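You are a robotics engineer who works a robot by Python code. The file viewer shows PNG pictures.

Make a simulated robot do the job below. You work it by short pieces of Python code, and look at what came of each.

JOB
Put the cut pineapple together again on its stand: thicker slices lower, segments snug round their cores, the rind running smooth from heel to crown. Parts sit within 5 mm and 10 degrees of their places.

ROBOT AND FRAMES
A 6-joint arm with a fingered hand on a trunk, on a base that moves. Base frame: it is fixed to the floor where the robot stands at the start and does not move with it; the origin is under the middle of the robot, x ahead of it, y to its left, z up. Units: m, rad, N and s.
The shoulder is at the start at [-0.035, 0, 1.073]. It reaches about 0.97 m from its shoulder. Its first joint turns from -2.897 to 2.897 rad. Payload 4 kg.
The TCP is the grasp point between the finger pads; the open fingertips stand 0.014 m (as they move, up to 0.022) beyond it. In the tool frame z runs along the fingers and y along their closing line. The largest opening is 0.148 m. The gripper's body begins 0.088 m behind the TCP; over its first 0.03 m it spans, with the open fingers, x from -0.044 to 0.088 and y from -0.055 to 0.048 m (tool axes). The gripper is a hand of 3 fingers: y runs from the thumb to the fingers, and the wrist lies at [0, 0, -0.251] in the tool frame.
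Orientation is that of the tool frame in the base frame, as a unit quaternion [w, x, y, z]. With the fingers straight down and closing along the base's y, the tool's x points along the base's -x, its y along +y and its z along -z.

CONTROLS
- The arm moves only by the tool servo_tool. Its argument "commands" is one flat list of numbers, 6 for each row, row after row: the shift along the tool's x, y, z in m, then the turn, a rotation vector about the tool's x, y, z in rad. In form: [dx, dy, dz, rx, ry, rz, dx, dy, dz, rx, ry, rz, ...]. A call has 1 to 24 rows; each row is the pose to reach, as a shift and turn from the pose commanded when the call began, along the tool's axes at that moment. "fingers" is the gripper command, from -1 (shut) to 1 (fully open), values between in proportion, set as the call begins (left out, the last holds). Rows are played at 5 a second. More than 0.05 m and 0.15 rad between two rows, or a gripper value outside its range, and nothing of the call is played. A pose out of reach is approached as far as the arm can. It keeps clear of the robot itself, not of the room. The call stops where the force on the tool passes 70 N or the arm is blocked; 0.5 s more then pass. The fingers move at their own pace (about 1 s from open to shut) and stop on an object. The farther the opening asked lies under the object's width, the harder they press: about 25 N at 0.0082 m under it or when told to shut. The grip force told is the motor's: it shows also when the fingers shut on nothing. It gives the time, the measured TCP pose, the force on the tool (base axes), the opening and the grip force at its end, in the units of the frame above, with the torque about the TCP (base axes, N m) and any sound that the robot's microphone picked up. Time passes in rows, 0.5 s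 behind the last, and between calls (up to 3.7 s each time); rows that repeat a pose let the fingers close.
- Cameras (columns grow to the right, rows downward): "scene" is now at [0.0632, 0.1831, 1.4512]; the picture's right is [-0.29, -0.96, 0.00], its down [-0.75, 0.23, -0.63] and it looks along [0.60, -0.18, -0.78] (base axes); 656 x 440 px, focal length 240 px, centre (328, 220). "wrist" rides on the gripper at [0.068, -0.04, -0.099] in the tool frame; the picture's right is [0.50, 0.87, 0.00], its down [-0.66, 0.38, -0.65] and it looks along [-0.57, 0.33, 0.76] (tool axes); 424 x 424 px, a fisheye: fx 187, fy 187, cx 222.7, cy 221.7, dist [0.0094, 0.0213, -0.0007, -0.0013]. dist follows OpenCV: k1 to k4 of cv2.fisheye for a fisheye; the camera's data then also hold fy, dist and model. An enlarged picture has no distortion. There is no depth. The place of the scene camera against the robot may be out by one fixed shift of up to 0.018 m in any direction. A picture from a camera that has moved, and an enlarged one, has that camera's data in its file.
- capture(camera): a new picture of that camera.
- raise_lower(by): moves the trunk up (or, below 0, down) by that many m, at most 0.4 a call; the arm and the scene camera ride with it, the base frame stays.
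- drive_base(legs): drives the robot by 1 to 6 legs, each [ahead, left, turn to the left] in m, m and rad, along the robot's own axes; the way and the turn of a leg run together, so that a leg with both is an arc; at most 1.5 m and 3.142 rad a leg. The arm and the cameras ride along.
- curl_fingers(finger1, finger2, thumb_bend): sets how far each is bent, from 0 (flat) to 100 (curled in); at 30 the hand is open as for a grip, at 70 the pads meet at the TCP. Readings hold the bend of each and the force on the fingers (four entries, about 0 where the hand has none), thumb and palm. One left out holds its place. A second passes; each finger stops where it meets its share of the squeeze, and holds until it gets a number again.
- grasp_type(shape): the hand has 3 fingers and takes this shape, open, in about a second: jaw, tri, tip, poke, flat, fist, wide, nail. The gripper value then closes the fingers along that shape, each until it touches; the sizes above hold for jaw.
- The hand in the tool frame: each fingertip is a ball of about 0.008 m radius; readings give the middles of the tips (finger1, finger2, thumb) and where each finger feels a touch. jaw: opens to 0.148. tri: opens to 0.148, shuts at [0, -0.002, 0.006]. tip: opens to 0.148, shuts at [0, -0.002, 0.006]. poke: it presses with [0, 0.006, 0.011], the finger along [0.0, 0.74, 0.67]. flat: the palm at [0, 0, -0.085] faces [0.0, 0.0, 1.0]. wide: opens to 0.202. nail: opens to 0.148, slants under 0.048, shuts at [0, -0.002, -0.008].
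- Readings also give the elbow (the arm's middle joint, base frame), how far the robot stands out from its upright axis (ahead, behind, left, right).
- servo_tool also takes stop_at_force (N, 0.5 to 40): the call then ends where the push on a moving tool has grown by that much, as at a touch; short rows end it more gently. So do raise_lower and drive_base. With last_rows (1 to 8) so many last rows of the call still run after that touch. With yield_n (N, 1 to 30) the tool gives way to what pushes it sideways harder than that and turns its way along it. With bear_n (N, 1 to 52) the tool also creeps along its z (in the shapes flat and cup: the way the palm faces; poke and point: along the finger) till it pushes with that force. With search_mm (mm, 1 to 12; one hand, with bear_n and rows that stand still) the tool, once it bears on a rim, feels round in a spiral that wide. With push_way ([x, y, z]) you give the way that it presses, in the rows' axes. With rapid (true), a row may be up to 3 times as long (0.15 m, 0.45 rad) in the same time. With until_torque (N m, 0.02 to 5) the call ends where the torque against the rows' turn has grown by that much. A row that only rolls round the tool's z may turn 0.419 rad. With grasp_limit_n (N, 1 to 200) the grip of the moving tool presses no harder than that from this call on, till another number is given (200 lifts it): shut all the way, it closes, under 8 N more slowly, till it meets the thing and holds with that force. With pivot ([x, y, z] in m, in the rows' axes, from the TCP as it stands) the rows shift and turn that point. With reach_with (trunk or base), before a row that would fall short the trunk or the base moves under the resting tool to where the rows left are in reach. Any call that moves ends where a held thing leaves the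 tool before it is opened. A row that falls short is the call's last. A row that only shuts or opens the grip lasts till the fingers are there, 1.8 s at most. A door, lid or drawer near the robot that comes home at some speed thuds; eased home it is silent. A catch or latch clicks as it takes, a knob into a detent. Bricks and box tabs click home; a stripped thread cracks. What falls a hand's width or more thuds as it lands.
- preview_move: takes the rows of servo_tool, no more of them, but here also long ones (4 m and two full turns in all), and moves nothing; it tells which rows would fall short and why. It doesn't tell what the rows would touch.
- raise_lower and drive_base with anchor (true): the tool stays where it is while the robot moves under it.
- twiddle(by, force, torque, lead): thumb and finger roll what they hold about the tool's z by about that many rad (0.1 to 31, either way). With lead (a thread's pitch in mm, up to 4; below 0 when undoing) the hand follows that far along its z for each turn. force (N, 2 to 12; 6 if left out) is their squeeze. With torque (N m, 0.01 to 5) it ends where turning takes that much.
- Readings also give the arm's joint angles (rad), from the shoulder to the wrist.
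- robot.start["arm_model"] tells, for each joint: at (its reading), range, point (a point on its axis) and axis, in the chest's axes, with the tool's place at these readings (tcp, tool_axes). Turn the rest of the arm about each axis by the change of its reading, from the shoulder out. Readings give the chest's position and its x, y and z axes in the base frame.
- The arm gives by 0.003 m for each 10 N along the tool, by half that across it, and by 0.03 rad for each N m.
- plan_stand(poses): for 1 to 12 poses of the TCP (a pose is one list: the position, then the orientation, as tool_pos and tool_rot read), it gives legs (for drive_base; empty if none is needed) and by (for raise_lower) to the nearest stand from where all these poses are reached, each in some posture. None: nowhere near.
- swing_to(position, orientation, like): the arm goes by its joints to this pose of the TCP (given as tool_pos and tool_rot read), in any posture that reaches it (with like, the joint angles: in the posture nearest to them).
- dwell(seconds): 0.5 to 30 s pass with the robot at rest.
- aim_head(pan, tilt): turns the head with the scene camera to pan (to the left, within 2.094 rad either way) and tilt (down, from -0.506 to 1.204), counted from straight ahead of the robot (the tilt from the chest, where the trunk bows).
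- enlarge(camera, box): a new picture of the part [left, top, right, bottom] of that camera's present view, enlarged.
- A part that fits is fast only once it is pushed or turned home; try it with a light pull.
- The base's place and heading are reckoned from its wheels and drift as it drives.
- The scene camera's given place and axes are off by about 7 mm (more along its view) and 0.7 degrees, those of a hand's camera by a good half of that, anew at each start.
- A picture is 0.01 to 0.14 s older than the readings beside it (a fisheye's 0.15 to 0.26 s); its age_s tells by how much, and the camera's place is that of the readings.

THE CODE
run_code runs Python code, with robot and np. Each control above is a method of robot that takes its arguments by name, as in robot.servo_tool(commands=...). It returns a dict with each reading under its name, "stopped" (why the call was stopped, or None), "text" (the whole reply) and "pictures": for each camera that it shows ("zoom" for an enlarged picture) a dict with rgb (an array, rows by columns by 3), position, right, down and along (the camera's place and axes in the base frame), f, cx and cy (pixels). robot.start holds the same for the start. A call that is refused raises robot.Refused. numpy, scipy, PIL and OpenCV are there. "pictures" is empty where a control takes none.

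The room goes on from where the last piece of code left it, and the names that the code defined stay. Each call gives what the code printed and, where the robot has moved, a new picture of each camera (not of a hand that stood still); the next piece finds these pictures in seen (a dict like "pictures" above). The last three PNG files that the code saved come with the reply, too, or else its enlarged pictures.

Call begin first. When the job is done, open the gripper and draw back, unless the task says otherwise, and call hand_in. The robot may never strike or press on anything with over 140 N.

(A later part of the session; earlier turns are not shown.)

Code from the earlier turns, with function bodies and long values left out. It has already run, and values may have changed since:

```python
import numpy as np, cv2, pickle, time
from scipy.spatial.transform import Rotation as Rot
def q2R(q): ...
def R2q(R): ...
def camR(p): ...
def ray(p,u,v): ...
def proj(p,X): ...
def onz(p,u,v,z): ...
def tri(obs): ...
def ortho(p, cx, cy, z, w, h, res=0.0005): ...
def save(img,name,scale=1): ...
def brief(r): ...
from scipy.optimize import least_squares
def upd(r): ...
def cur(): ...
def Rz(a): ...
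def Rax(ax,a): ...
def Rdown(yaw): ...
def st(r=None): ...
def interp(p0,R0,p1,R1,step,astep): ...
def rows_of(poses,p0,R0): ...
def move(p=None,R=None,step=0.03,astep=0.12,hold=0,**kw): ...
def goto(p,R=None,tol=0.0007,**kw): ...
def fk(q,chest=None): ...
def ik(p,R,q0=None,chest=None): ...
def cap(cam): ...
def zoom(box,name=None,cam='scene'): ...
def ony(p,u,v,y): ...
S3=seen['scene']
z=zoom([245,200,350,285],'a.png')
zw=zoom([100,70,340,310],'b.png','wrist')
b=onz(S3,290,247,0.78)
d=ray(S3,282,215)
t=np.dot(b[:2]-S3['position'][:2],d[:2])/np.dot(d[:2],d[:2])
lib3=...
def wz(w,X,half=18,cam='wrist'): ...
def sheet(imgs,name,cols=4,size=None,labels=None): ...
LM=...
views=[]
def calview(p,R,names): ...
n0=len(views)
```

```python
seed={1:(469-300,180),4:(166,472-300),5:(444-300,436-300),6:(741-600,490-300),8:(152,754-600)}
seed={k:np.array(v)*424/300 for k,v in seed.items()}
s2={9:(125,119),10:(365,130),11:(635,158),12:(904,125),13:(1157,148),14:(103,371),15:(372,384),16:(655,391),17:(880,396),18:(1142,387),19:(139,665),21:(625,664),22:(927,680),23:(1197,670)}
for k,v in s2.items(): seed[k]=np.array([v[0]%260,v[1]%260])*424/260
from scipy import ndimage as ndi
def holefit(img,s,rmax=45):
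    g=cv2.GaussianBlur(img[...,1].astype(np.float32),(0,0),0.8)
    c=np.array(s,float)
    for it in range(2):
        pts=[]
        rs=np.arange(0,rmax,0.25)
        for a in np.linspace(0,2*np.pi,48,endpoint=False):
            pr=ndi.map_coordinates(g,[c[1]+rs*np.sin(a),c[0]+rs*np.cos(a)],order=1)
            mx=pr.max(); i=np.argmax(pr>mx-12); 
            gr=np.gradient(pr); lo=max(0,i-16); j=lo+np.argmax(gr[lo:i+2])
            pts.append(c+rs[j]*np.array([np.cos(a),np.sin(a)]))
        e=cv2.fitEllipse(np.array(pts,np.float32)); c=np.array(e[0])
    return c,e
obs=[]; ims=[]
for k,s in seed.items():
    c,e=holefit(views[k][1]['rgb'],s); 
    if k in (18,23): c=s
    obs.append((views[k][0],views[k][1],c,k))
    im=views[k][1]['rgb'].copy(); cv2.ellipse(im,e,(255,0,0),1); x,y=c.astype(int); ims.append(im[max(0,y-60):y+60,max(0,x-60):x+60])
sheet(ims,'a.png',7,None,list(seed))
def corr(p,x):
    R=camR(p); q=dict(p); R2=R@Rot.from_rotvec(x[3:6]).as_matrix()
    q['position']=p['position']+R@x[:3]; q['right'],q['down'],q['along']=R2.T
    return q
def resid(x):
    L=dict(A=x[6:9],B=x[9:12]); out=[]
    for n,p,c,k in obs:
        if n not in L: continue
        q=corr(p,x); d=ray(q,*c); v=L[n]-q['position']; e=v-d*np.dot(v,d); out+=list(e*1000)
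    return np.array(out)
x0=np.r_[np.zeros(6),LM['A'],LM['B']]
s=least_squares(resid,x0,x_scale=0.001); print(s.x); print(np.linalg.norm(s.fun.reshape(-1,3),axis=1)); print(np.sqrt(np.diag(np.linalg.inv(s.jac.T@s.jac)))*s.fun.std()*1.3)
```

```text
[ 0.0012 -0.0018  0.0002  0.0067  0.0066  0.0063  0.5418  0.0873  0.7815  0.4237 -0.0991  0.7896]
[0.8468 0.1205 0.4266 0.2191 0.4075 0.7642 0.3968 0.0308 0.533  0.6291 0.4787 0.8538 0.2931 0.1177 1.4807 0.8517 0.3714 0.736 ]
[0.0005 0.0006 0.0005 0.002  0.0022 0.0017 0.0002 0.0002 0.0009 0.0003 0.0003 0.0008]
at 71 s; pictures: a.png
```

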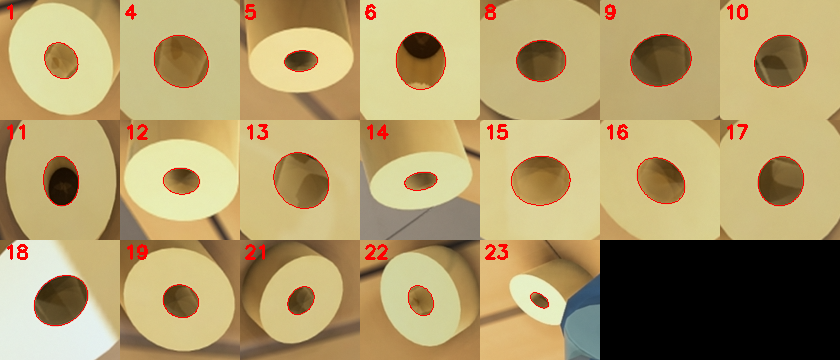

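```python
WX=s.x[:6].copy(); LM['A']=s.x[6:9].copy(); LM['B']=s.x[9:12].copy()
def cw(p): return None if p is None else corr(p,WX)
def circ(c,r,n=60,a0=0,a1=2*np.pi):
    a=np.linspace(a0,a1,n); return np.array(c)+r*np.stack([np.cos(a),np.sin(a),0*a],-1)
def draw(img,p,pts,col=(255,0,0),sc=1):
    uv=(proj(p,pts)+0.5)*sc-0.5
    cv2.polylines(img,[np.round(uv*16).astype(np.int32)],False,col,1,cv2.LINE_AA,4)
ims=[]
for k in [4,9,12,15,16,5,13,14]:
    n,p,_=views[k]; p=cw(p); im=p['rgb'].copy(); c=LM[n]
    draw(im,p,circ(c,0.0125)); draw(im,p,circ(c,0.004)); draw(im,p,circ([c[0],c[1],0.758],0.0125),(0,0,255))
    ims.append(im)
sheet(ims,'a.png',4)
goto([0.50,-0.05,1.0],Rdown(-0.9))
for f in [0.5,0.2,0,-0.2,-0.5,-0.7,-1]:
    r=move(hold=3,fingers=f); print(f,r['width'],r['bend'],r['fingertips'])
    if f in(0,-0.5): 
        z=zoom([355,150,475,250],'b.png' if f==0 else 'c.png')
```

```text
0.5 0.1085 [40.0, 40.0, 41.0] [[0.0548, 0.0308, 0.0063], [-0.0553, 0.031, 0.0058], [-0.0001, -0.0629, 0.0063]]
0.2 0.0887 [46.0, 46.0, 46.0] [[0.0454, 0.0252, 0.0059], [-0.0449, 0.0256, 0.0067], [0.0005, -0.0518, 0.006]]
0 0.0745 [50.0, 50.0, 50.0] [[0.0398, 0.0227, 0.005], [-0.0388, 0.0221, 0.0069], [-0.0003, -0.0444, 0.0056]]
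-0.2 0.0588 [54.0, 54.0, 54.0] [[0.0322, 0.0191, 0.0056], [-0.0316, 0.0184, 0.0064], [0.0001, -0.038, 0.0059]]
-0.5 0.037 [60.0, 60.0, 60.0] [[0.0226, 0.0127, 0.0057], [-0.0219, 0.0133, 0.0061], [0.0004, -0.0253, 0.0062]]
-0.7 0.0218 [64.0, 64.0, 64.0] [[0.0158, 0.0089, 0.0058], [-0.0169, 0.0089, 0.0063], [0.0002, -0.0191, 0.0062]]
-1 0.0 [71.0, 70.0, 70.0] [[0.0049, 0.004, 0.0063], [-0.005, 0.0036, 0.0071], [-0.0006, -0.0053, 0.0061]]
at 85 s; pictures: scene, wrist, a.png, b.png, c.png
```

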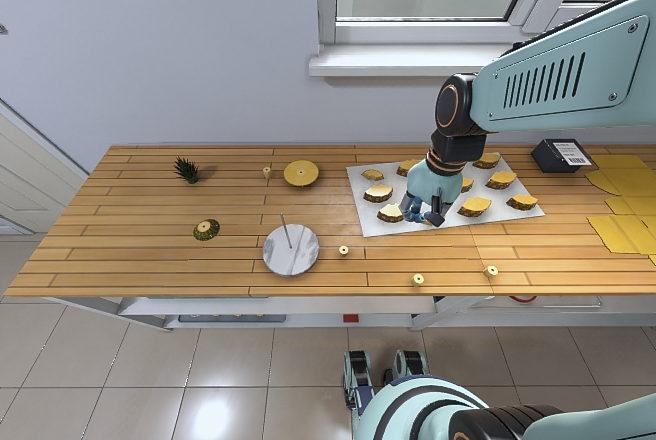

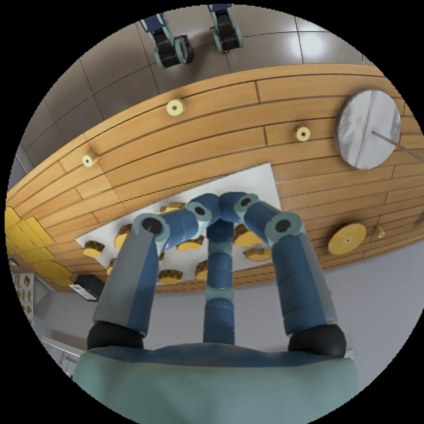

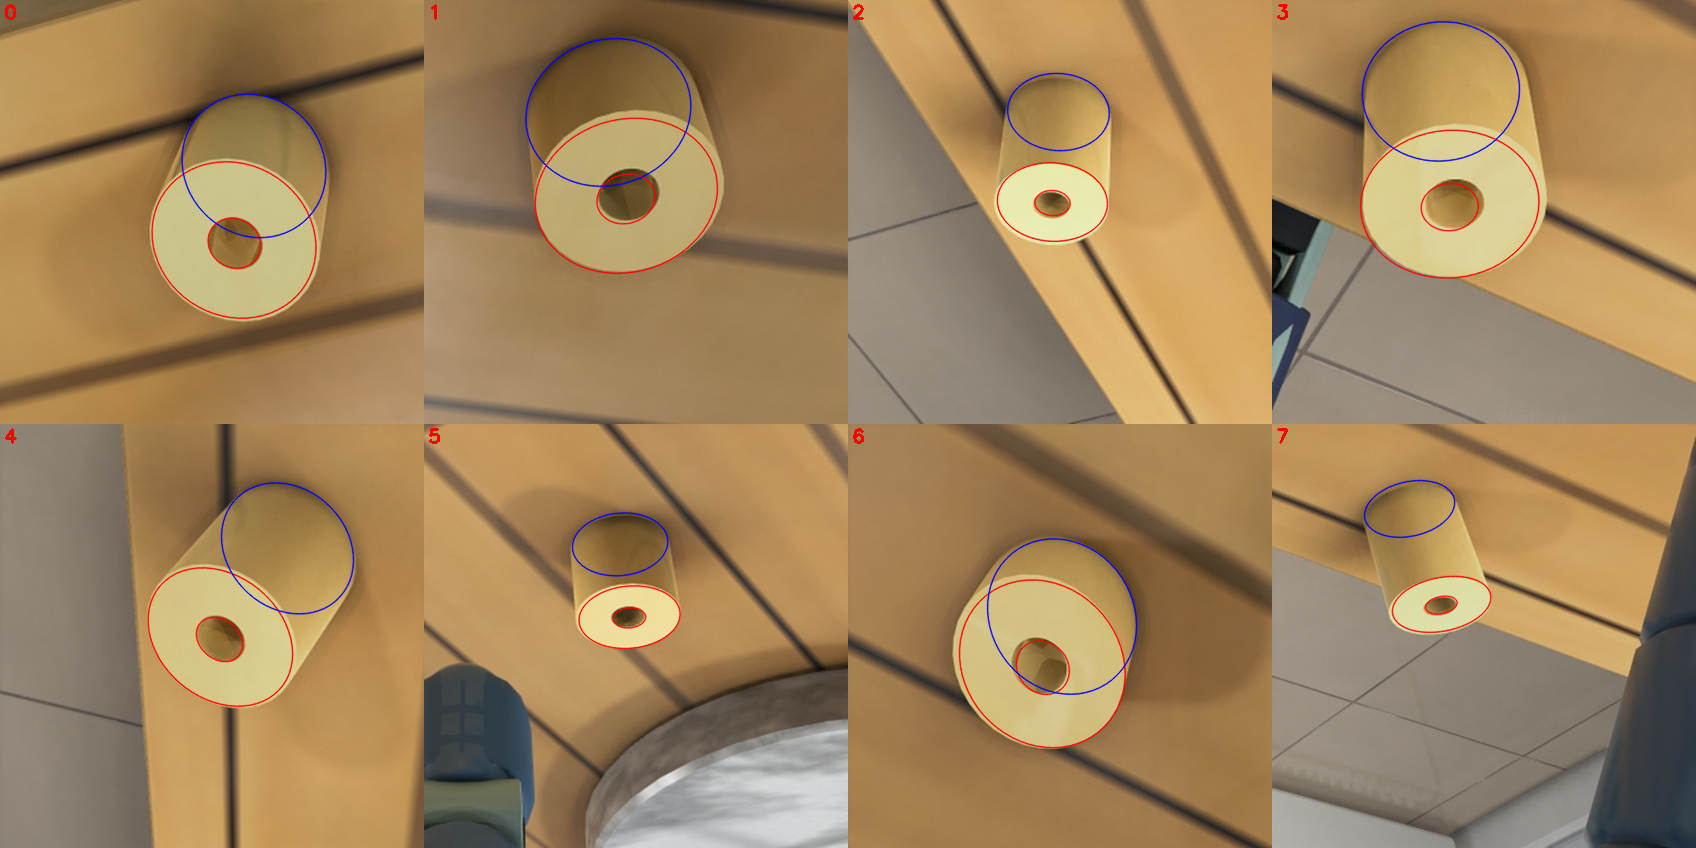

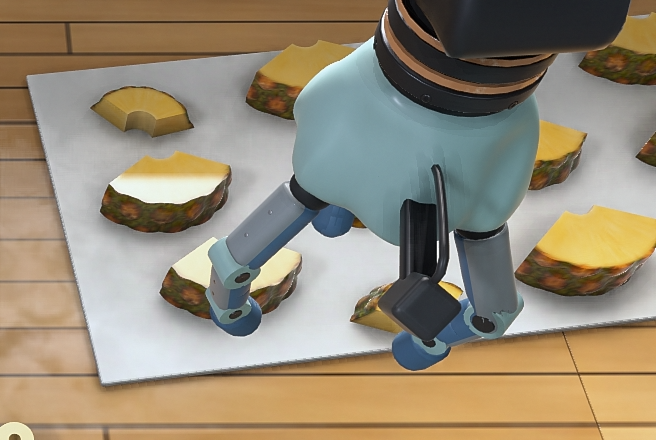

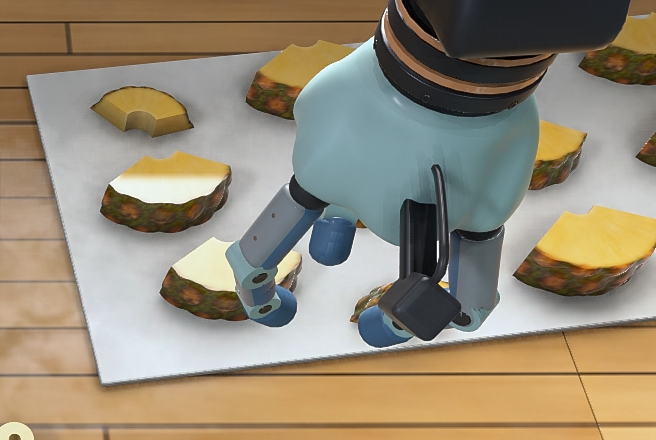

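```python
S=cap('scene'); print(S['position'])
P=np.array([0.55,0.14,1.15]); v=P-S['position']; v/=np.linalg.norm(v)
zt=np.array([0.14,0.99,0]); zt-=v*np.dot(zt,v); zt/=np.linalg.norm(zt)
Rs=np.array([v,np.cross(zt,v),zt]).T
p0,R0=cur(); q=None
for p,R in interp(p0,R0,P,Rs,0.05,0.2):
    q,e=ik(p,R,q); print(q,round(e,4))
```

```text
[0.2418 0.1775 1.4417]
[-0.0864  0.0395  0.      1.989   0.0021  1.0816 -0.5886] 0.0
[-0.0918  0.1199  0.      1.8676  0.044   1.2561 -0.4612] 0.0
[-0.0868  0.1995  0.      1.7553  0.0993  1.417  -0.3392] 0.0
[-0.0746  0.2748  0.      1.6562  0.166   1.5623 -0.2155] 0.0
[-0.0575  0.3428  0.      1.5745  0.2444  1.6892 -0.0863] 0.0
[-0.0372  0.4006  0.      1.5146  0.3347  1.7948  0.0504] 0.0
[-0.0151  0.4458  0.      1.4801  0.4363  1.8761  0.194 ] 0.0
[0.0079 0.4765 0.     1.4731 0.5472 1.9314 0.342 ] 0.0
[0.0306 0.492  0.     1.4941 0.6641 1.9608 0.4903] 0.0
[0.0523 0.4922 0.     1.5411 0.7835 1.9662 0.6345] 0.0
[0.0719 0.478  0.     1.6108 0.9027 1.9507 0.7717] 0.0
[0.0884 0.4501 0.     1.6986 1.0209 1.9178 0.9007] 0.0
[0.1004 0.4095 0.     1.7997 1.1385 1.8704 1.0228] 0.0
[0.1061 0.3565 0.     1.9093 1.2571 1.8103 1.1403] 0.0
[0.1032 0.2913 0.     2.0224 1.3785 1.7374 1.257 ] 0.0
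[0.0884 0.2135 0.     2.1337 1.5041 1.6492 1.377 ] 0.0
at 85 s; pictures: none, as the robot has not moved
```

```python
goto(P,Rs)
ims=[]; FP=[]
for f in [1,0.1,-0.25,-0.62]:
    r=move(hold=4,fingers=f)
    S=cap('scene'); z=wz(S,P-0.05*Rs[:,2],66,'scene'); FP.append((z,r))
    p0,R0=cur()
    # rectify into the tool's y-z plane
    res=0.0004; U,V=np.meshgrid(np.arange(560),np.arange(480))
    X=p0+((U-420)*res)[...,None]*R0[:,2]+((V-300)*res)[...,None]*R0[:,1]
    uv=proj(z,X).astype(np.float32); im=cv2.remap(z['rgb'],uv[...,0],uv[...,1],cv2.INTER_CUBIC)
    for k in range(-16,6): cv2.line(im,(420+k*25,0),(420+k*25,480),(255,255,255) if k%5 else (255,0,0),1) if k%5==0 else cv2.line(im,(420+k*25,295),(420+k*25,305),(255,0,0),1)
    for k in range(-12,8): cv2.line(im,(0,300+k*25),(560,300+k*25),(255,0,0),1) if k%5==0 else cv2.line(im,(415,300+k*25),(425,300+k*25),(255,0,0),1)
    t=r['fingertips'][2]; cv2.circle(im,(int(420+t[2]/res),int(300+t[1]/res)),20,(0,255,0),1)
    ims.append(im)
sheet(ims,'a.png',2)
```

```text
at 101 s; pictures: scene, wrist, a.png
```

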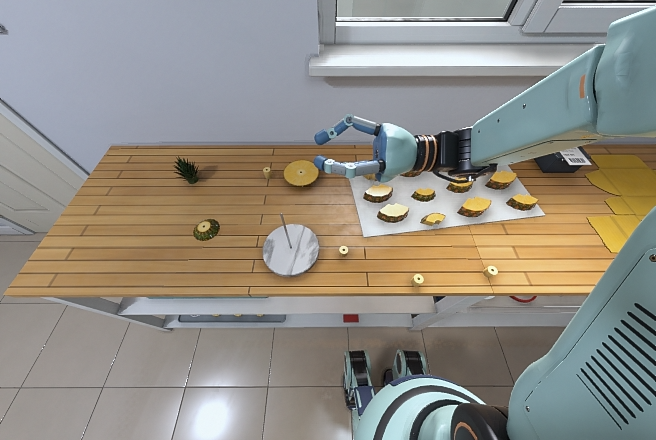

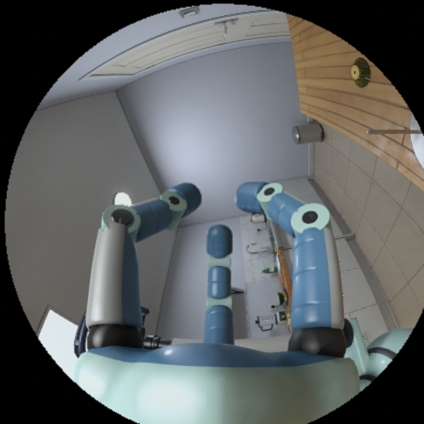

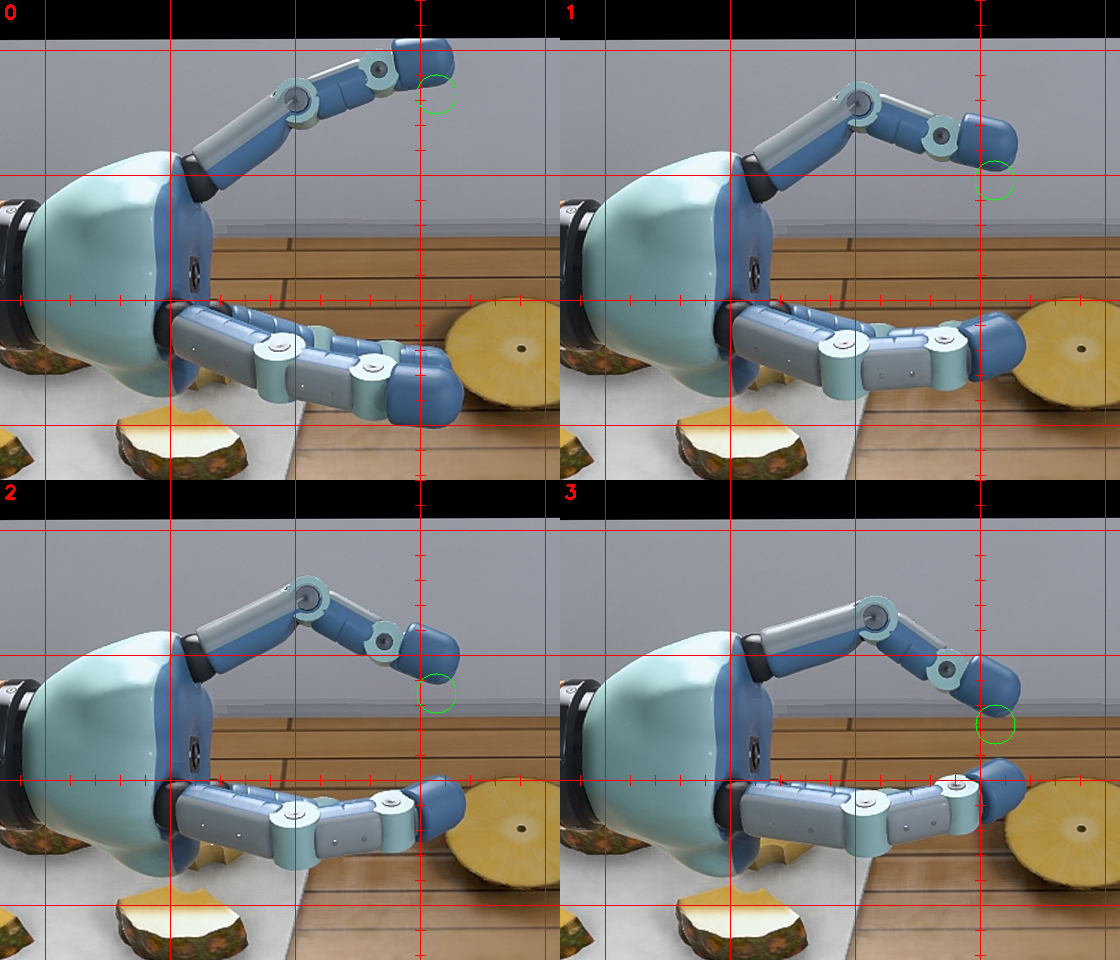

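```python
move(hold=3,fingers=1)
goto([0.55,0.0,1.08],Rdown(-0.9))
Rv=Rax([0,1,0],-0.15)@Rdown(-0.6)
goto([0.66,-0.12,0.90],Rv); robot.dwell(seconds=0.5)
w=cw(cap('wrist')); save(w['rgb'],'a.png',2)
V1=[cw(wz(w,np.array(X),55)) for X in [(0.65,-0.095,0.78),(0.74,-0.08,0.78),(0.62,-0.225,0.78),(0.72,-0.24,0.78)]]
sheet([v['rgb'] for v in V1 if v],'b.png',2)
```

```text
at 114 s; pictures: scene, wrist, a.png, b.png
```

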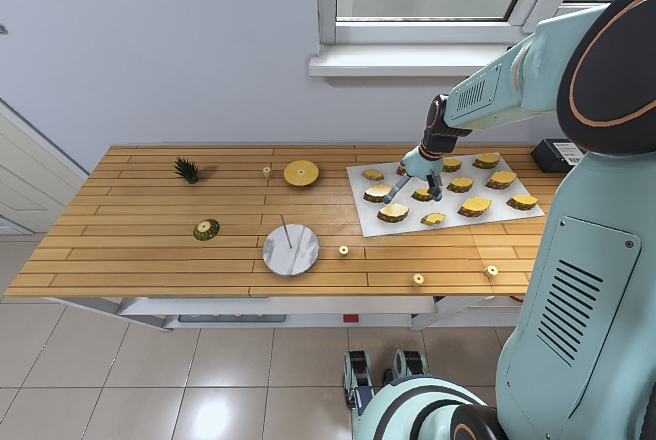

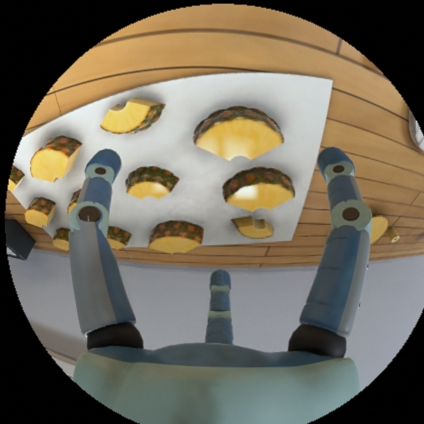

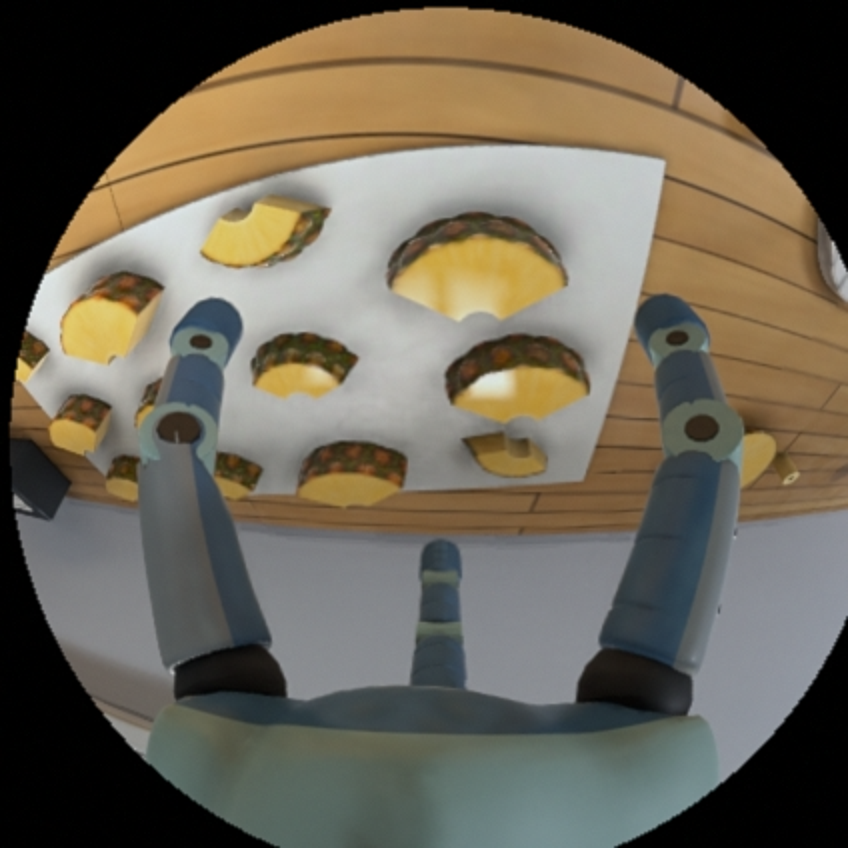

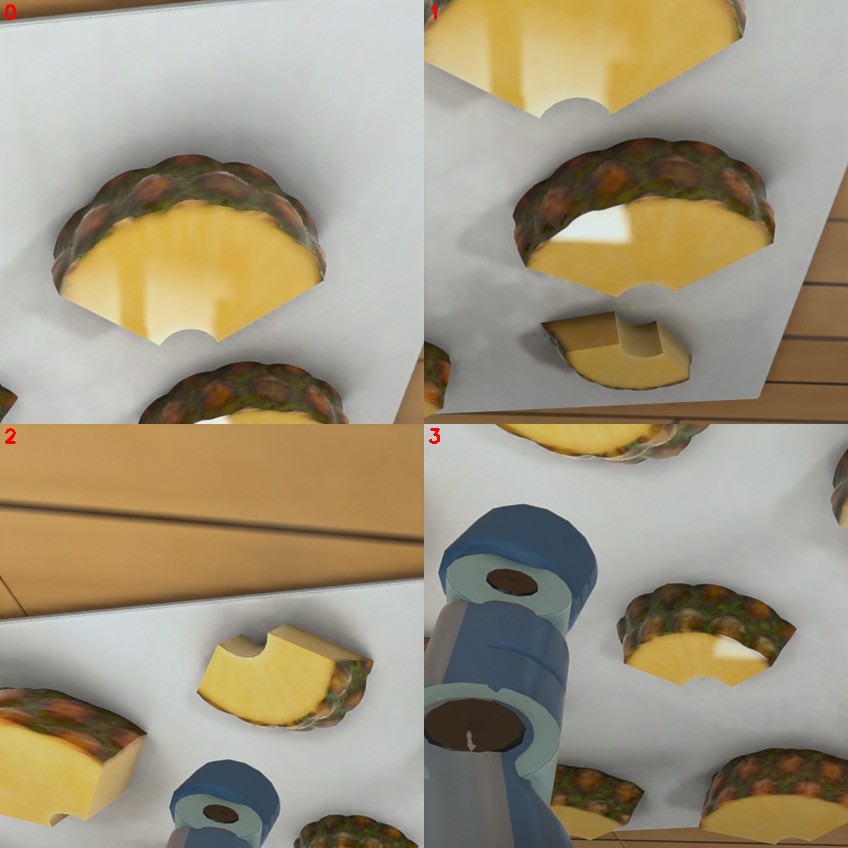

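```python
S3c=S3
g=dict(n1=(393,211),n2=(434,217),n3=(475,205),n4=(522,200),m1=(377,190),m2=(423,192),m3=(460,183),m4=(502,177),f1=(372,174),f2=(411,165),f3=(449,162),f4=(487,158))
SEG={k:onz(S3,*v,0.793) for k,v in g.items()}
for k,v in SEG.items(): print(k,v)
SV={k:[] for k in SEG}
def segviews(p,R,names,half=45):
    q,e=ik(np.array(p),R)
    if e>1e-3: print('no ik',p,e); return
    goto(np.array(p),R); robot.dwell(seconds=0.5); w=cw(cap('wrist'))
    for n in names:
        dist=np.linalg.norm(SEG[n]-w['position'])
        z=wz(w,SEG[n]-[0,0,0.01],int(187*0.075/dist))
        if z is not None: SV[n].append(cw(z))
segviews([0.66,-0.12,0.90],Rv,['n1','m1','m2','n2','f2'])
segviews([0.72,-0.09,0.92],Rdown(-2.6),['n1','m1','m2','n2'])
segviews([0.66,-0.30,0.93],Rdown(-2.3),['n2','m2','n3','m3','n4'])
segviews([0.66,-0.34,0.92],Rax([0,1,0],-0.2)@Rdown(-0.9),['n2','m2','n3','m3','f3','m4','n4'])
ims=[];lab=[]
for n in SV:
    for i,v in enumerate(SV[n]): ims.append(v['rgb']); lab.append(n+'_'+str(i))
sheet(ims,'a.png',6,260,lab)
```

```text
n1 [ 0.659  -0.0994  0.793 ]
n2 [ 0.6169 -0.2239  0.793 ]
n3 [ 0.6431 -0.378   0.793 ]
n4 [ 0.6399 -0.5457  0.793 ]
m1 [ 0.7536 -0.07    0.793 ]
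m2 [ 0.7218 -0.2257  0.793 ]
m3 [ 0.7423 -0.3709  0.793 ]
m4 [ 0.7475 -0.5343  0.793 ]
f1 [ 0.83  -0.071  0.793]
f2 [ 0.8536 -0.2275  0.793 ]
f3 [ 0.8481 -0.3757  0.793 ]
f4 [ 0.8476 -0.5295  0.793 ]
at 129 s; pictures: scene, wrist, a.png
```

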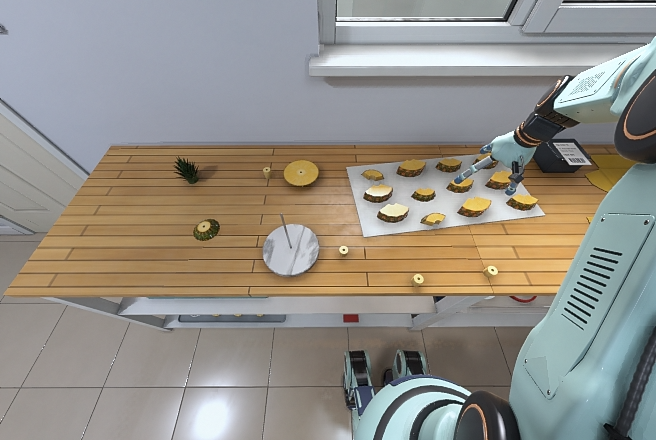

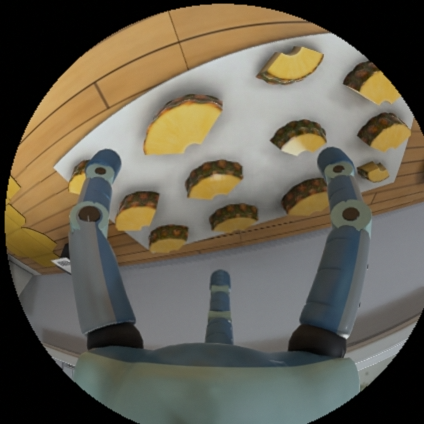

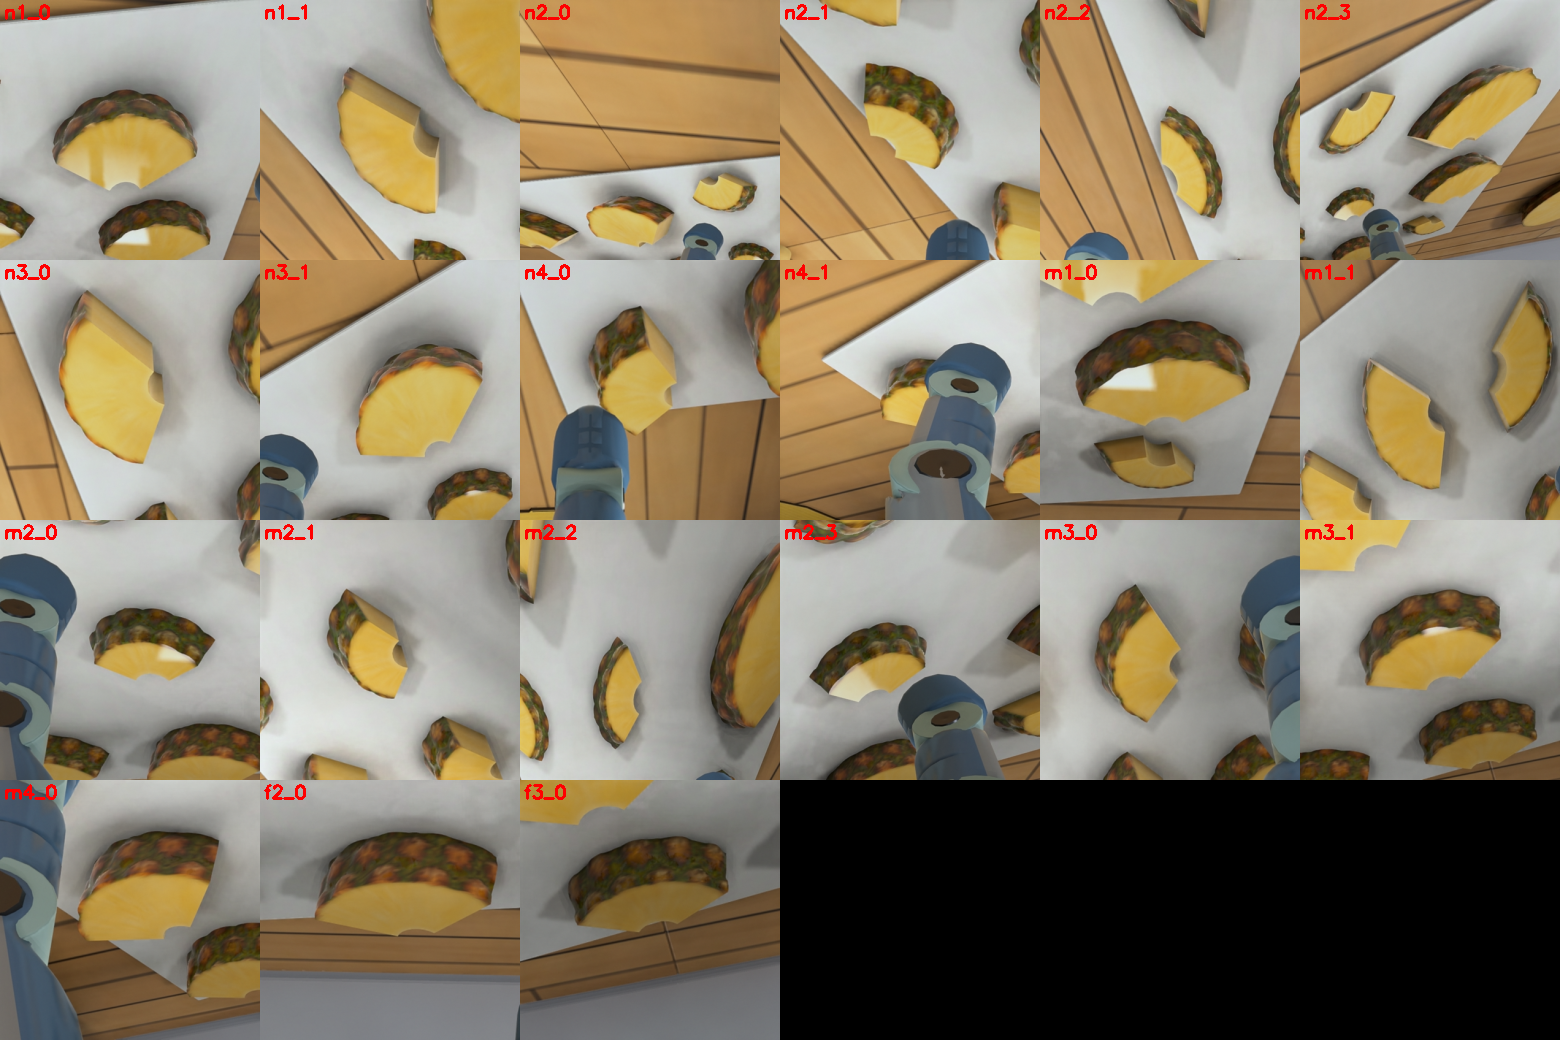

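```python
lib4=r'''
from scipy import ndimage as ndi
RIN=0.0135
def seg_pts(x,ha=np.pi/3,rin=RIN):
    ax,ay,th,z,R=x[:5]; c=np.array([ax,ay,z]); P=[];T=[];Wt=[]
    for s in (1,-1):
        u=np.array([np.cos(th+s*ha),np.sin(th+s*ha),0])
        for r in np.linspace(rin+0.002,R-0.005,14): P.append(c+r*u); T.append(u); Wt.append(1)
    for a in np.linspace(-ha*0.8,ha*0.8,7):
        u=np.array([np.cos(th+a),np.sin(th+a),0]); P.append(c+rin*u); T.append(np.array([-u[1],u[0],0])); Wt.append(1)
    for a in np.linspace(-ha*0.95,ha*0.95,24):
        u=np.array([np.cos(th+a),np.sin(th+a),0]); P.append(c+R*u); T.append(np.array([-u[1],u[0],0])); Wt.append(0.35)
    return np.array(P),np.array(T),np.array(Wt)
def seg_outline(x,ha=np.pi/3,rin=RIN):
    ax,ay,th,z,R=x[:5]; c=[ax,ay,z]
    a=circ(c,R,30,th-ha,th+ha); b=circ(c,rin,10,th+ha,th-ha)
    return np.vstack([a,b,a[:1]])
def edge_search(p,P,T,rng):
    if '_f' not in p: p['_f']=cv2.GaussianBlur(p['rgb'].astype(np.float32),(0,0),1.0)
    im=p['_f']; N=np.stack([-T[:,1],T[:,0],0*T[:,0]],-1)
    s=np.linspace(-rng,rng,41)
    uv=proj(p,P[:,None]+s[None,:,None]*N[:,None])
    pr=0
    for d in (-0.0007,0,0.0007):
        u2=proj(p,P[:,None]+s[None,:,None]*N[:,None]+d*T[:,None])
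        pr=pr+np.stack([ndi.map_coordinates(im[...,c],[u2[...,1],u2[...,0]],order=1,mode='nearest') for c in range(3)],-1)/3
    g=np.linalg.norm(np.gradient(pr,axis=1),axis=-1)/(s[1]-s[0])/1000
    j=np.argmax(g*np.exp(-0.5*(s/rng/0.9)**2),axis=1); k=np.arange(len(P))
    m=uv[k,j]; H,Wd=im.shape[:2]
    ok=(g[k,j]>6)&(m[:,0]>2)&(m[:,0]<Wd-2)&(m[:,1]>2)&(m[:,1]<H-2)&(j>0)&(j<40)
    return m,ok
def edge_fit(vs,model,x0,free,rngs=(0.004,0.003,0.002,0.0015,0.001)):
    x=np.array(x0,float)
    for rng in rngs:
        P,T,Wt=model(x); data=[]
        for p in vs:
            m,ok=edge_search(p,P,T,rng); data.append((p,np.array([ray(p,*a) for a in m]),ok))
        def f(y):
            xx=x.copy(); xx[free]=y; P,T,Wt=model(xx); out=[]
            for p,D,ok in data:
                n=np.cross(D,T); n/=np.linalg.norm(n,axis=1)[:,None]
                out.append((np.sum((P-p['position'])*n,1)*1000*Wt)[ok])
            return np.concatenate(out)
        s=least_squares(f,x[free],loss='cauchy',f_scale=0.3,x_scale='jac'); x[free]=s.x
    return x,np.median(np.abs(s.fun)),len(s.fun)
def overlay(p,curves,cols=((255,0,0),(0,0,255),(0,255,0),(255,0,255))):
    im=p['rgb'].copy()
    for i,c in enumerate(curves): draw(im,p,c,cols[i%len(cols)])
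    return im
'''
open('lib4.py','w').write(lib4); exec(lib4)
C={'n1':{0:[(57,163),(111,191),(141,188),(196,156)],1:[(175,212),(177,157),(154,126),(82,88)]},
'n3':{0:[(143,202),(162,145),(148,113),(83,62)],1:[(100,195),(163,197),(192,181),(221,125)]},
'm3':{0:[(107,199),(136,160),(137,132),(106,87)],1:[(67,166),(127,169),(164,155),(200,118)]},
'm2':{1:[(136,178),(146,147),(136,122),(101,104)],0:[(95,145),(135,160),(165,159),(197,145)]}}
FIT={}; ims=[]
for n,d in C.items():
    X=np.array([tri([(SV[n][i],*(np.array(d[i][k])*424/260)) for i in d])[0] for k in range(4)])
    mo=(X[0]+X[3])/2; mi=(X[1]+X[2])/2; ch=X[0]-X[3]; th=np.arctan2(ch[1],ch[0])-np.pi/2
    R=np.linalg.norm(ch)/np.sqrt(3); a=mi[:2]-RIN/2*np.array([np.cos(th),np.sin(th)])
    x0=[a[0],a[1],th,X[:,2].mean(),R,np.pi/3,RIN]
    x,e,cnt=edge_fit([SV[n][i] for i in d],lambda x:seg_pts(x,x[5],x[6]),x0,[0,1,2,3,4,5,6],(0.002,0.0015,0.001))
    FIT[n]=x; print(n,np.array(x0),x,np.degrees(x[5]),e,cnt)
    for i in d: ims.append(overlay(SV[n][i],[seg_outline(x,x[5],x[6]),seg_outline([x[0],x[1],x[2],0.762,x[4]],x[5],x[6])]))
sheet(ims,'a.png',4)
```

```text
n1 [ 0.6849 -0.0985 -3.1618  0.7952  0.0565  1.0472  0.0135] [ 0.685  -0.0991 -3.1717  0.7951  0.0577  1.02    0.0136] 58.44375496020335 0.09347440285968622 117
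n3 [ 0.6668 -0.3653 -3.0435  0.8006  0.062   1.0472  0.0135] [ 0.6694 -0.3668 -3.0455  0.7981  0.0641  1.0199  0.0138] 58.436247396501166 0.05906030621745609 118
m3 [ 0.7625 -0.3687 -3.1045  0.7922  0.052   1.0472  0.0135] [ 0.7666 -0.3711 -3.1439  0.7898  0.054   1.0272  0.0136] 58.85161992566601 0.04733250285686025 114
m2 [ 0.7392 -0.2314 -3.1911  0.7882  0.0409  1.0472  0.0135] [ 0.7408 -0.2323 -3.2509  0.7874  0.0416  1.0234  0.0136] 58.63556875236555 0.10082146192058605 117
at 129 s; pictures: a.png
```

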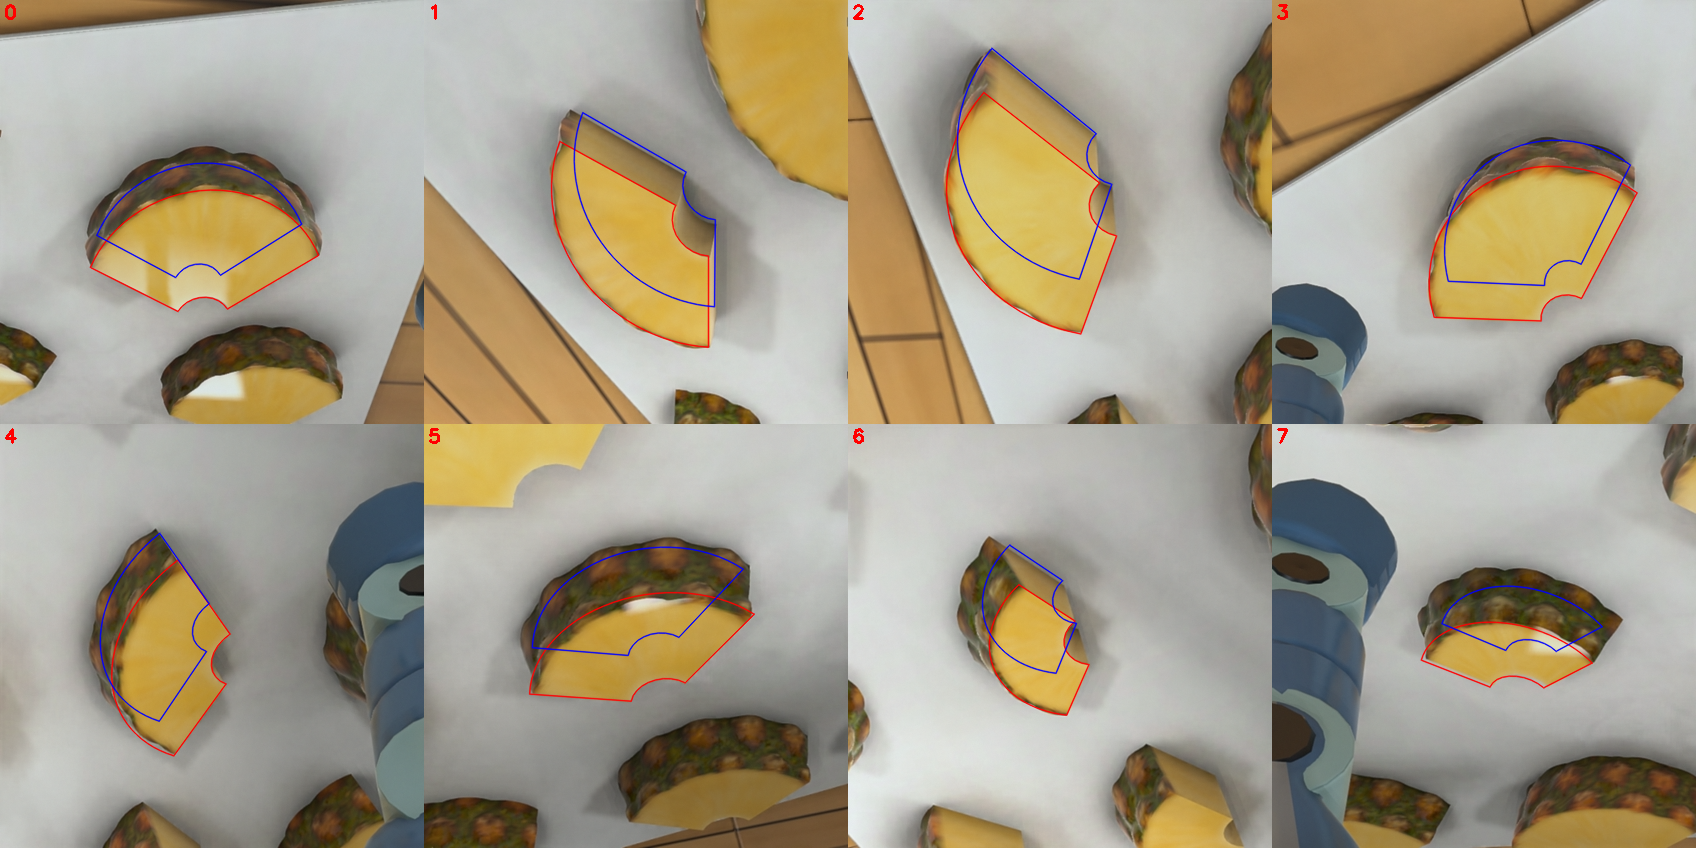

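```python
goto([0.45,-0.5,1.0],Rdown(-1.2))
S=cap('scene')
SZ={n:wz(S,SEG[n],24,'scene') for n in SEG}
ZA=wz(S,LM['A'],20,'scene'); ZB=wz(S,LM['B'],20,'scene'); ZC=wz(S,LM['C'],20,'scene')
ims=[overlay(SZ[n],[seg_outline(FIT[n],FIT[n][5])]) for n in FIT]+[overlay(ZA,[circ(LM['A'],0.013)]),overlay(ZB,[circ(LM['B'],0.013)])]
sheet(ims,'a.png',2)
```

```text
at 133 s; pictures: scene, wrist, a.png
```

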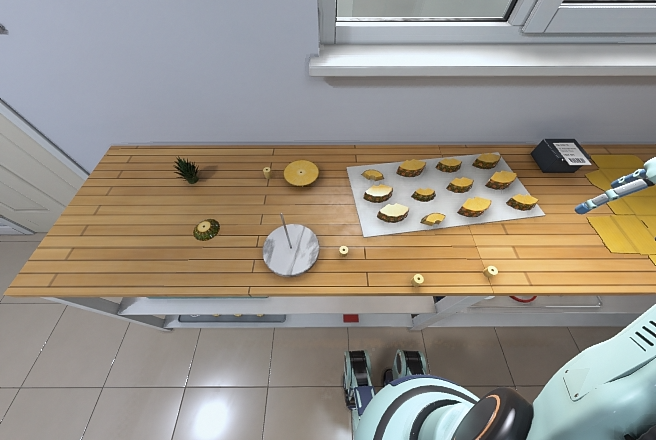

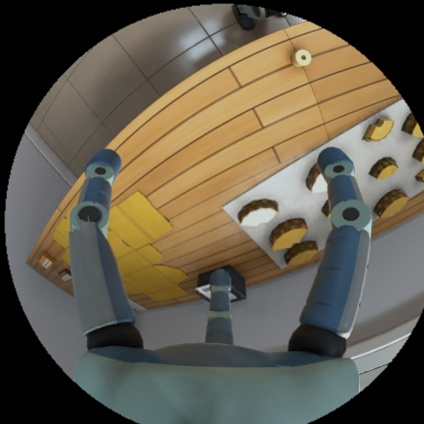

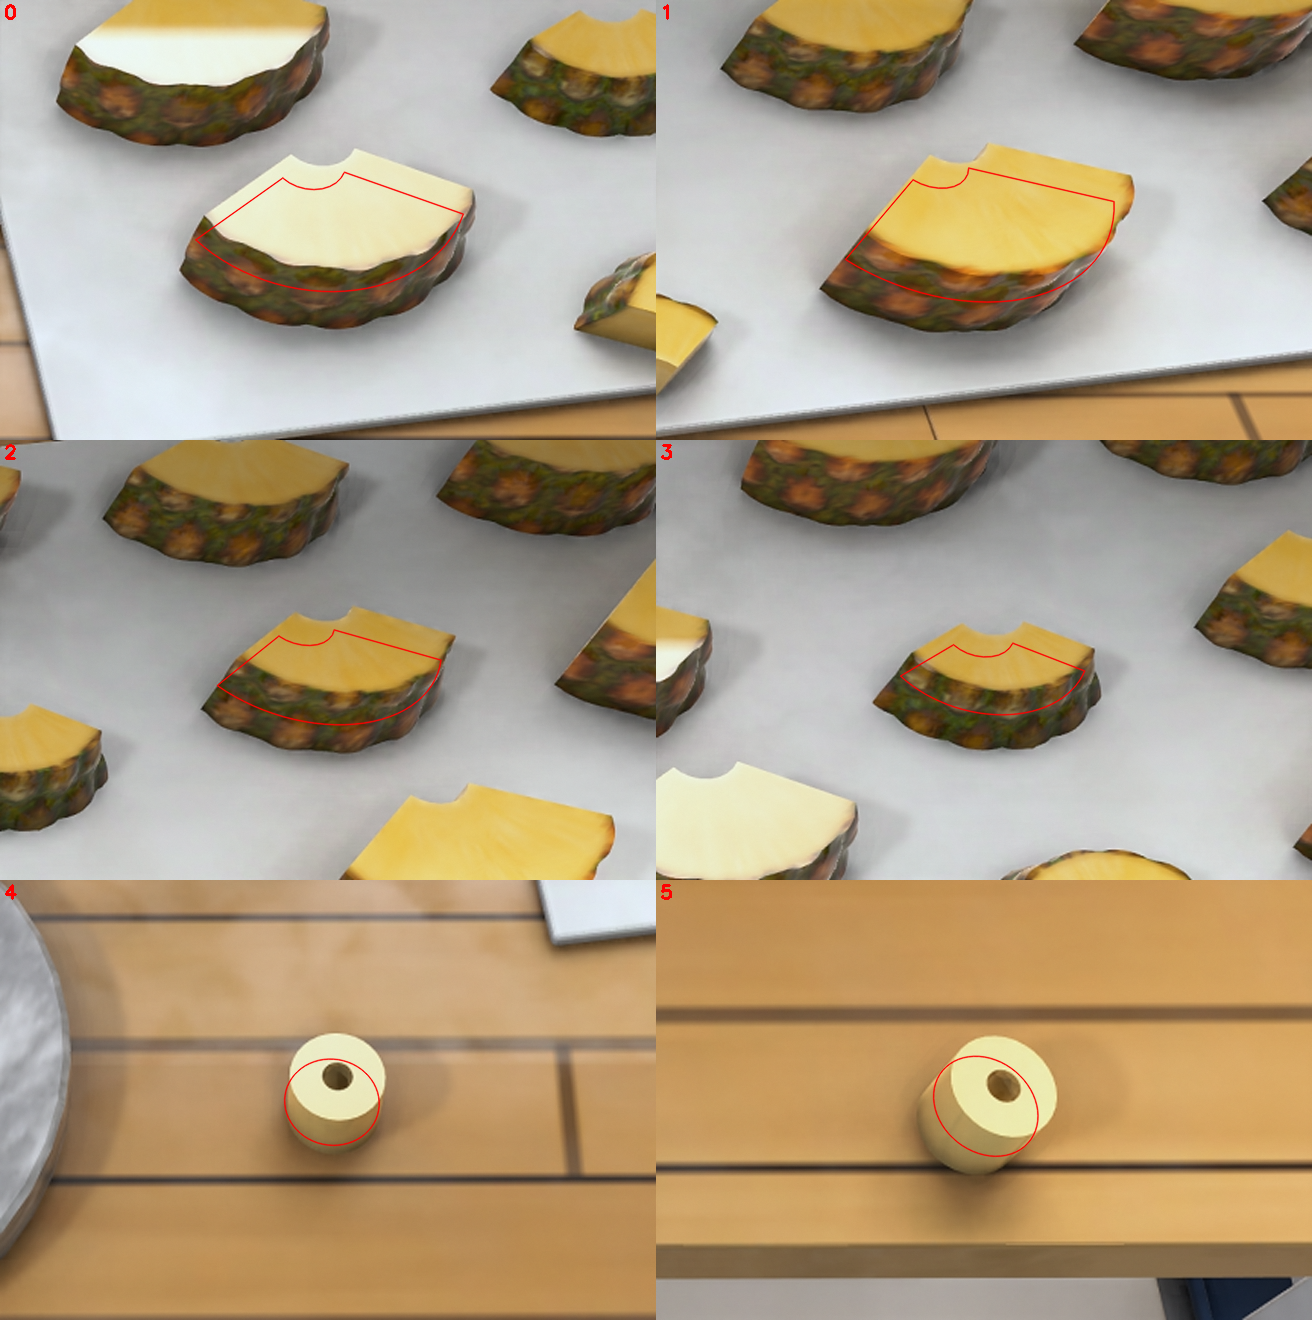

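```python
HA=np.radians(58.5); RIN=0.0136
def corner(x,s,r): return np.array([x[0]+r*np.cos(x[2]+s*HA),x[1]+r*np.sin(x[2]+s*HA),x[3]])
so=[]
for n,(a,b) in dict(n1=((355,149),(290,155)),n3=((332,144),(275,155)),m3=((353,167),(298,173)),m2=((368,182),(307,184))).items():
    so+=[(SZ[n],a,corner(FIT[n],1,RIN)),(SZ[n],b,corner(FIT[n],-1,RIN))]
so+=[(ZA,(337.5,196.5),LM['A'])]*2+[(ZB,(347.5,205.5),LM['B'])]*2
def f(x):
    out=[]
    for p,uv,X in so:
        q=corr(p,x); d=ray(q,*uv); v=X-q['position']; out+=list((v-d*np.dot(v,d))*1000)
    return np.r_[out,x[:3]/0.012*0.6,x[3:]/0.01*0.6]
s=least_squares(f,np.zeros(6),x_scale=0.001); SX=s.x.copy(); print(SX,np.linalg.norm(s.fun[:-6].reshape(-1,3),axis=1))
def cs(p): return corr(p,SX)
ZT=0.758; ZB_=0.7635
LAY={1:dict(h=0.0352,Rt=0.0635,Rb=0.063),2:dict(h=0.0315,Rt=0.058,Rb=0.0635),3:dict(h=0.0275,Rt=0.050,Rb=0.058),4:dict(h=0.0235,Rt=0.040,Rb=0.050)}
CL=dict(n3=1,m4=1,f2=1,n1=2,m1=2,f4=2,m3=3,f3=3,n4=3,m2=4,n2=4,f1=4)
def score(p,x):
    P,T,Wt=seg_pts(x,HA,RIN); N=np.stack([-T[:,1],T[:,0],0*T[:,0]],-1)
    if '_g' not in p: p['_g']=cv2.GaussianBlur(p['rgb'].astype(np.float32),(0,0),2.0)
    a=proj(p,P+0.0012*N); b=proj(p,P-0.0012*N); H,Wd=p['rgb'].shape[:2]
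    ga=p['_g'][np.clip(a[:,1].round().astype(int),0,H-1),np.clip(a[:,0].round().astype(int),0,Wd-1)]
    gb=p['_g'][np.clip(b[:,1].round().astype(int),0,H-1),np.clip(b[:,0].round().astype(int),0,Wd-1)]
    return np.minimum(np.linalg.norm(ga-gb,axis=1),60).mean()
def coarse(ps,x0,dxy=0.012,dth=0.3,st=0.002,sth=0.06):
    best=(-1,None)
    for dt in np.arange(-dth,dth+1e-6,sth):
        for dx in np.arange(-dxy,dxy+1e-6,st):
            for dy in np.arange(-dxy,dxy+1e-6,st):
                x=np.array(x0,float); x[:3]+=[dx,dy,dt]; sc=sum(score(p,x) for p in ps)
                if sc>best[0]: best=(sc,x)
    return best[1]
ims=[]; POSE={}
for n in SEG:
    p=cs(SZ[n]); L=LAY[CL[n]]; th=0.0 if n in('n2','f1') else np.pi
    c=onz(cs(S),*g[n],ZB_+L['h'])
    x0=[c[0]-0.45*L['Rt']*np.cos(th),c[1],th,ZB_+L['h'],L['Rt']]
    x=coarse([p],x0,0.018,0.3,0.003,0.1)
    x,e,cnt=edge_fit([p],lambda x:seg_pts(x,HA,RIN),x,[0,1,2,4],(0.003,0.002,0.0015))
    POSE[n]=x; print(n,CL[n],x,round(e,2),cnt)
    ims.append(overlay(p,[seg_outline(x,HA,RIN),seg_outline([x[0],x[1],x[2],ZB_,L['Rb']],HA,RIN)])[80:380,130:530])
sheet(ims,'a.png',4,None,list(SEG))
```

```text
[ 0.0024  0.0105  0.0086  0.004  -0.0043  0.0005] [0.3613 0.5469 0.3045 0.6233 0.5641 0.9759 0.8702 1.1325 0.427  0.427  0.416  0.416 ]
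n1 2 [ 0.6859 -0.0992  3.1105  0.795   0.0583] 0.05 59
n2 4 [ 0.5858 -0.2245  0.0801  0.787   0.0419] 0.05 58
n3 1 [ 0.6701 -0.3662  3.2367  0.7987  0.0636] 0.05 59
n4 3 [ 0.6628 -0.5516  2.9006  0.791   0.05  ] 0.02 59
m1 2 [ 0.7724 -0.0696  3.1805  0.795   0.0584] 0.08 59
m2 4 [ 0.7413 -0.231   3.0346  0.787   0.04  ] 0.04 59
m3 3 [ 0.7665 -0.3707  3.1312  0.791   0.05  ] 0.04 59
m4 1 [ 0.7687 -0.5164  3.247   0.7987  0.0626] 0.05 59
f1 4 [ 0.8051 -0.0643 -0.403   0.787   0.0419] 0.04 59
f2 1 [ 0.8724 -0.2199  3.2001  0.7987  0.0619] 0.03 59
f3 3 [ 0.8664 -0.3751  3.023   0.791   0.0499] 0.03 59
f4 2 [ 0.8675 -0.5205  3.1493  0.795   0.0575] 0.05 57
at 133 s; pictures: a.png
```

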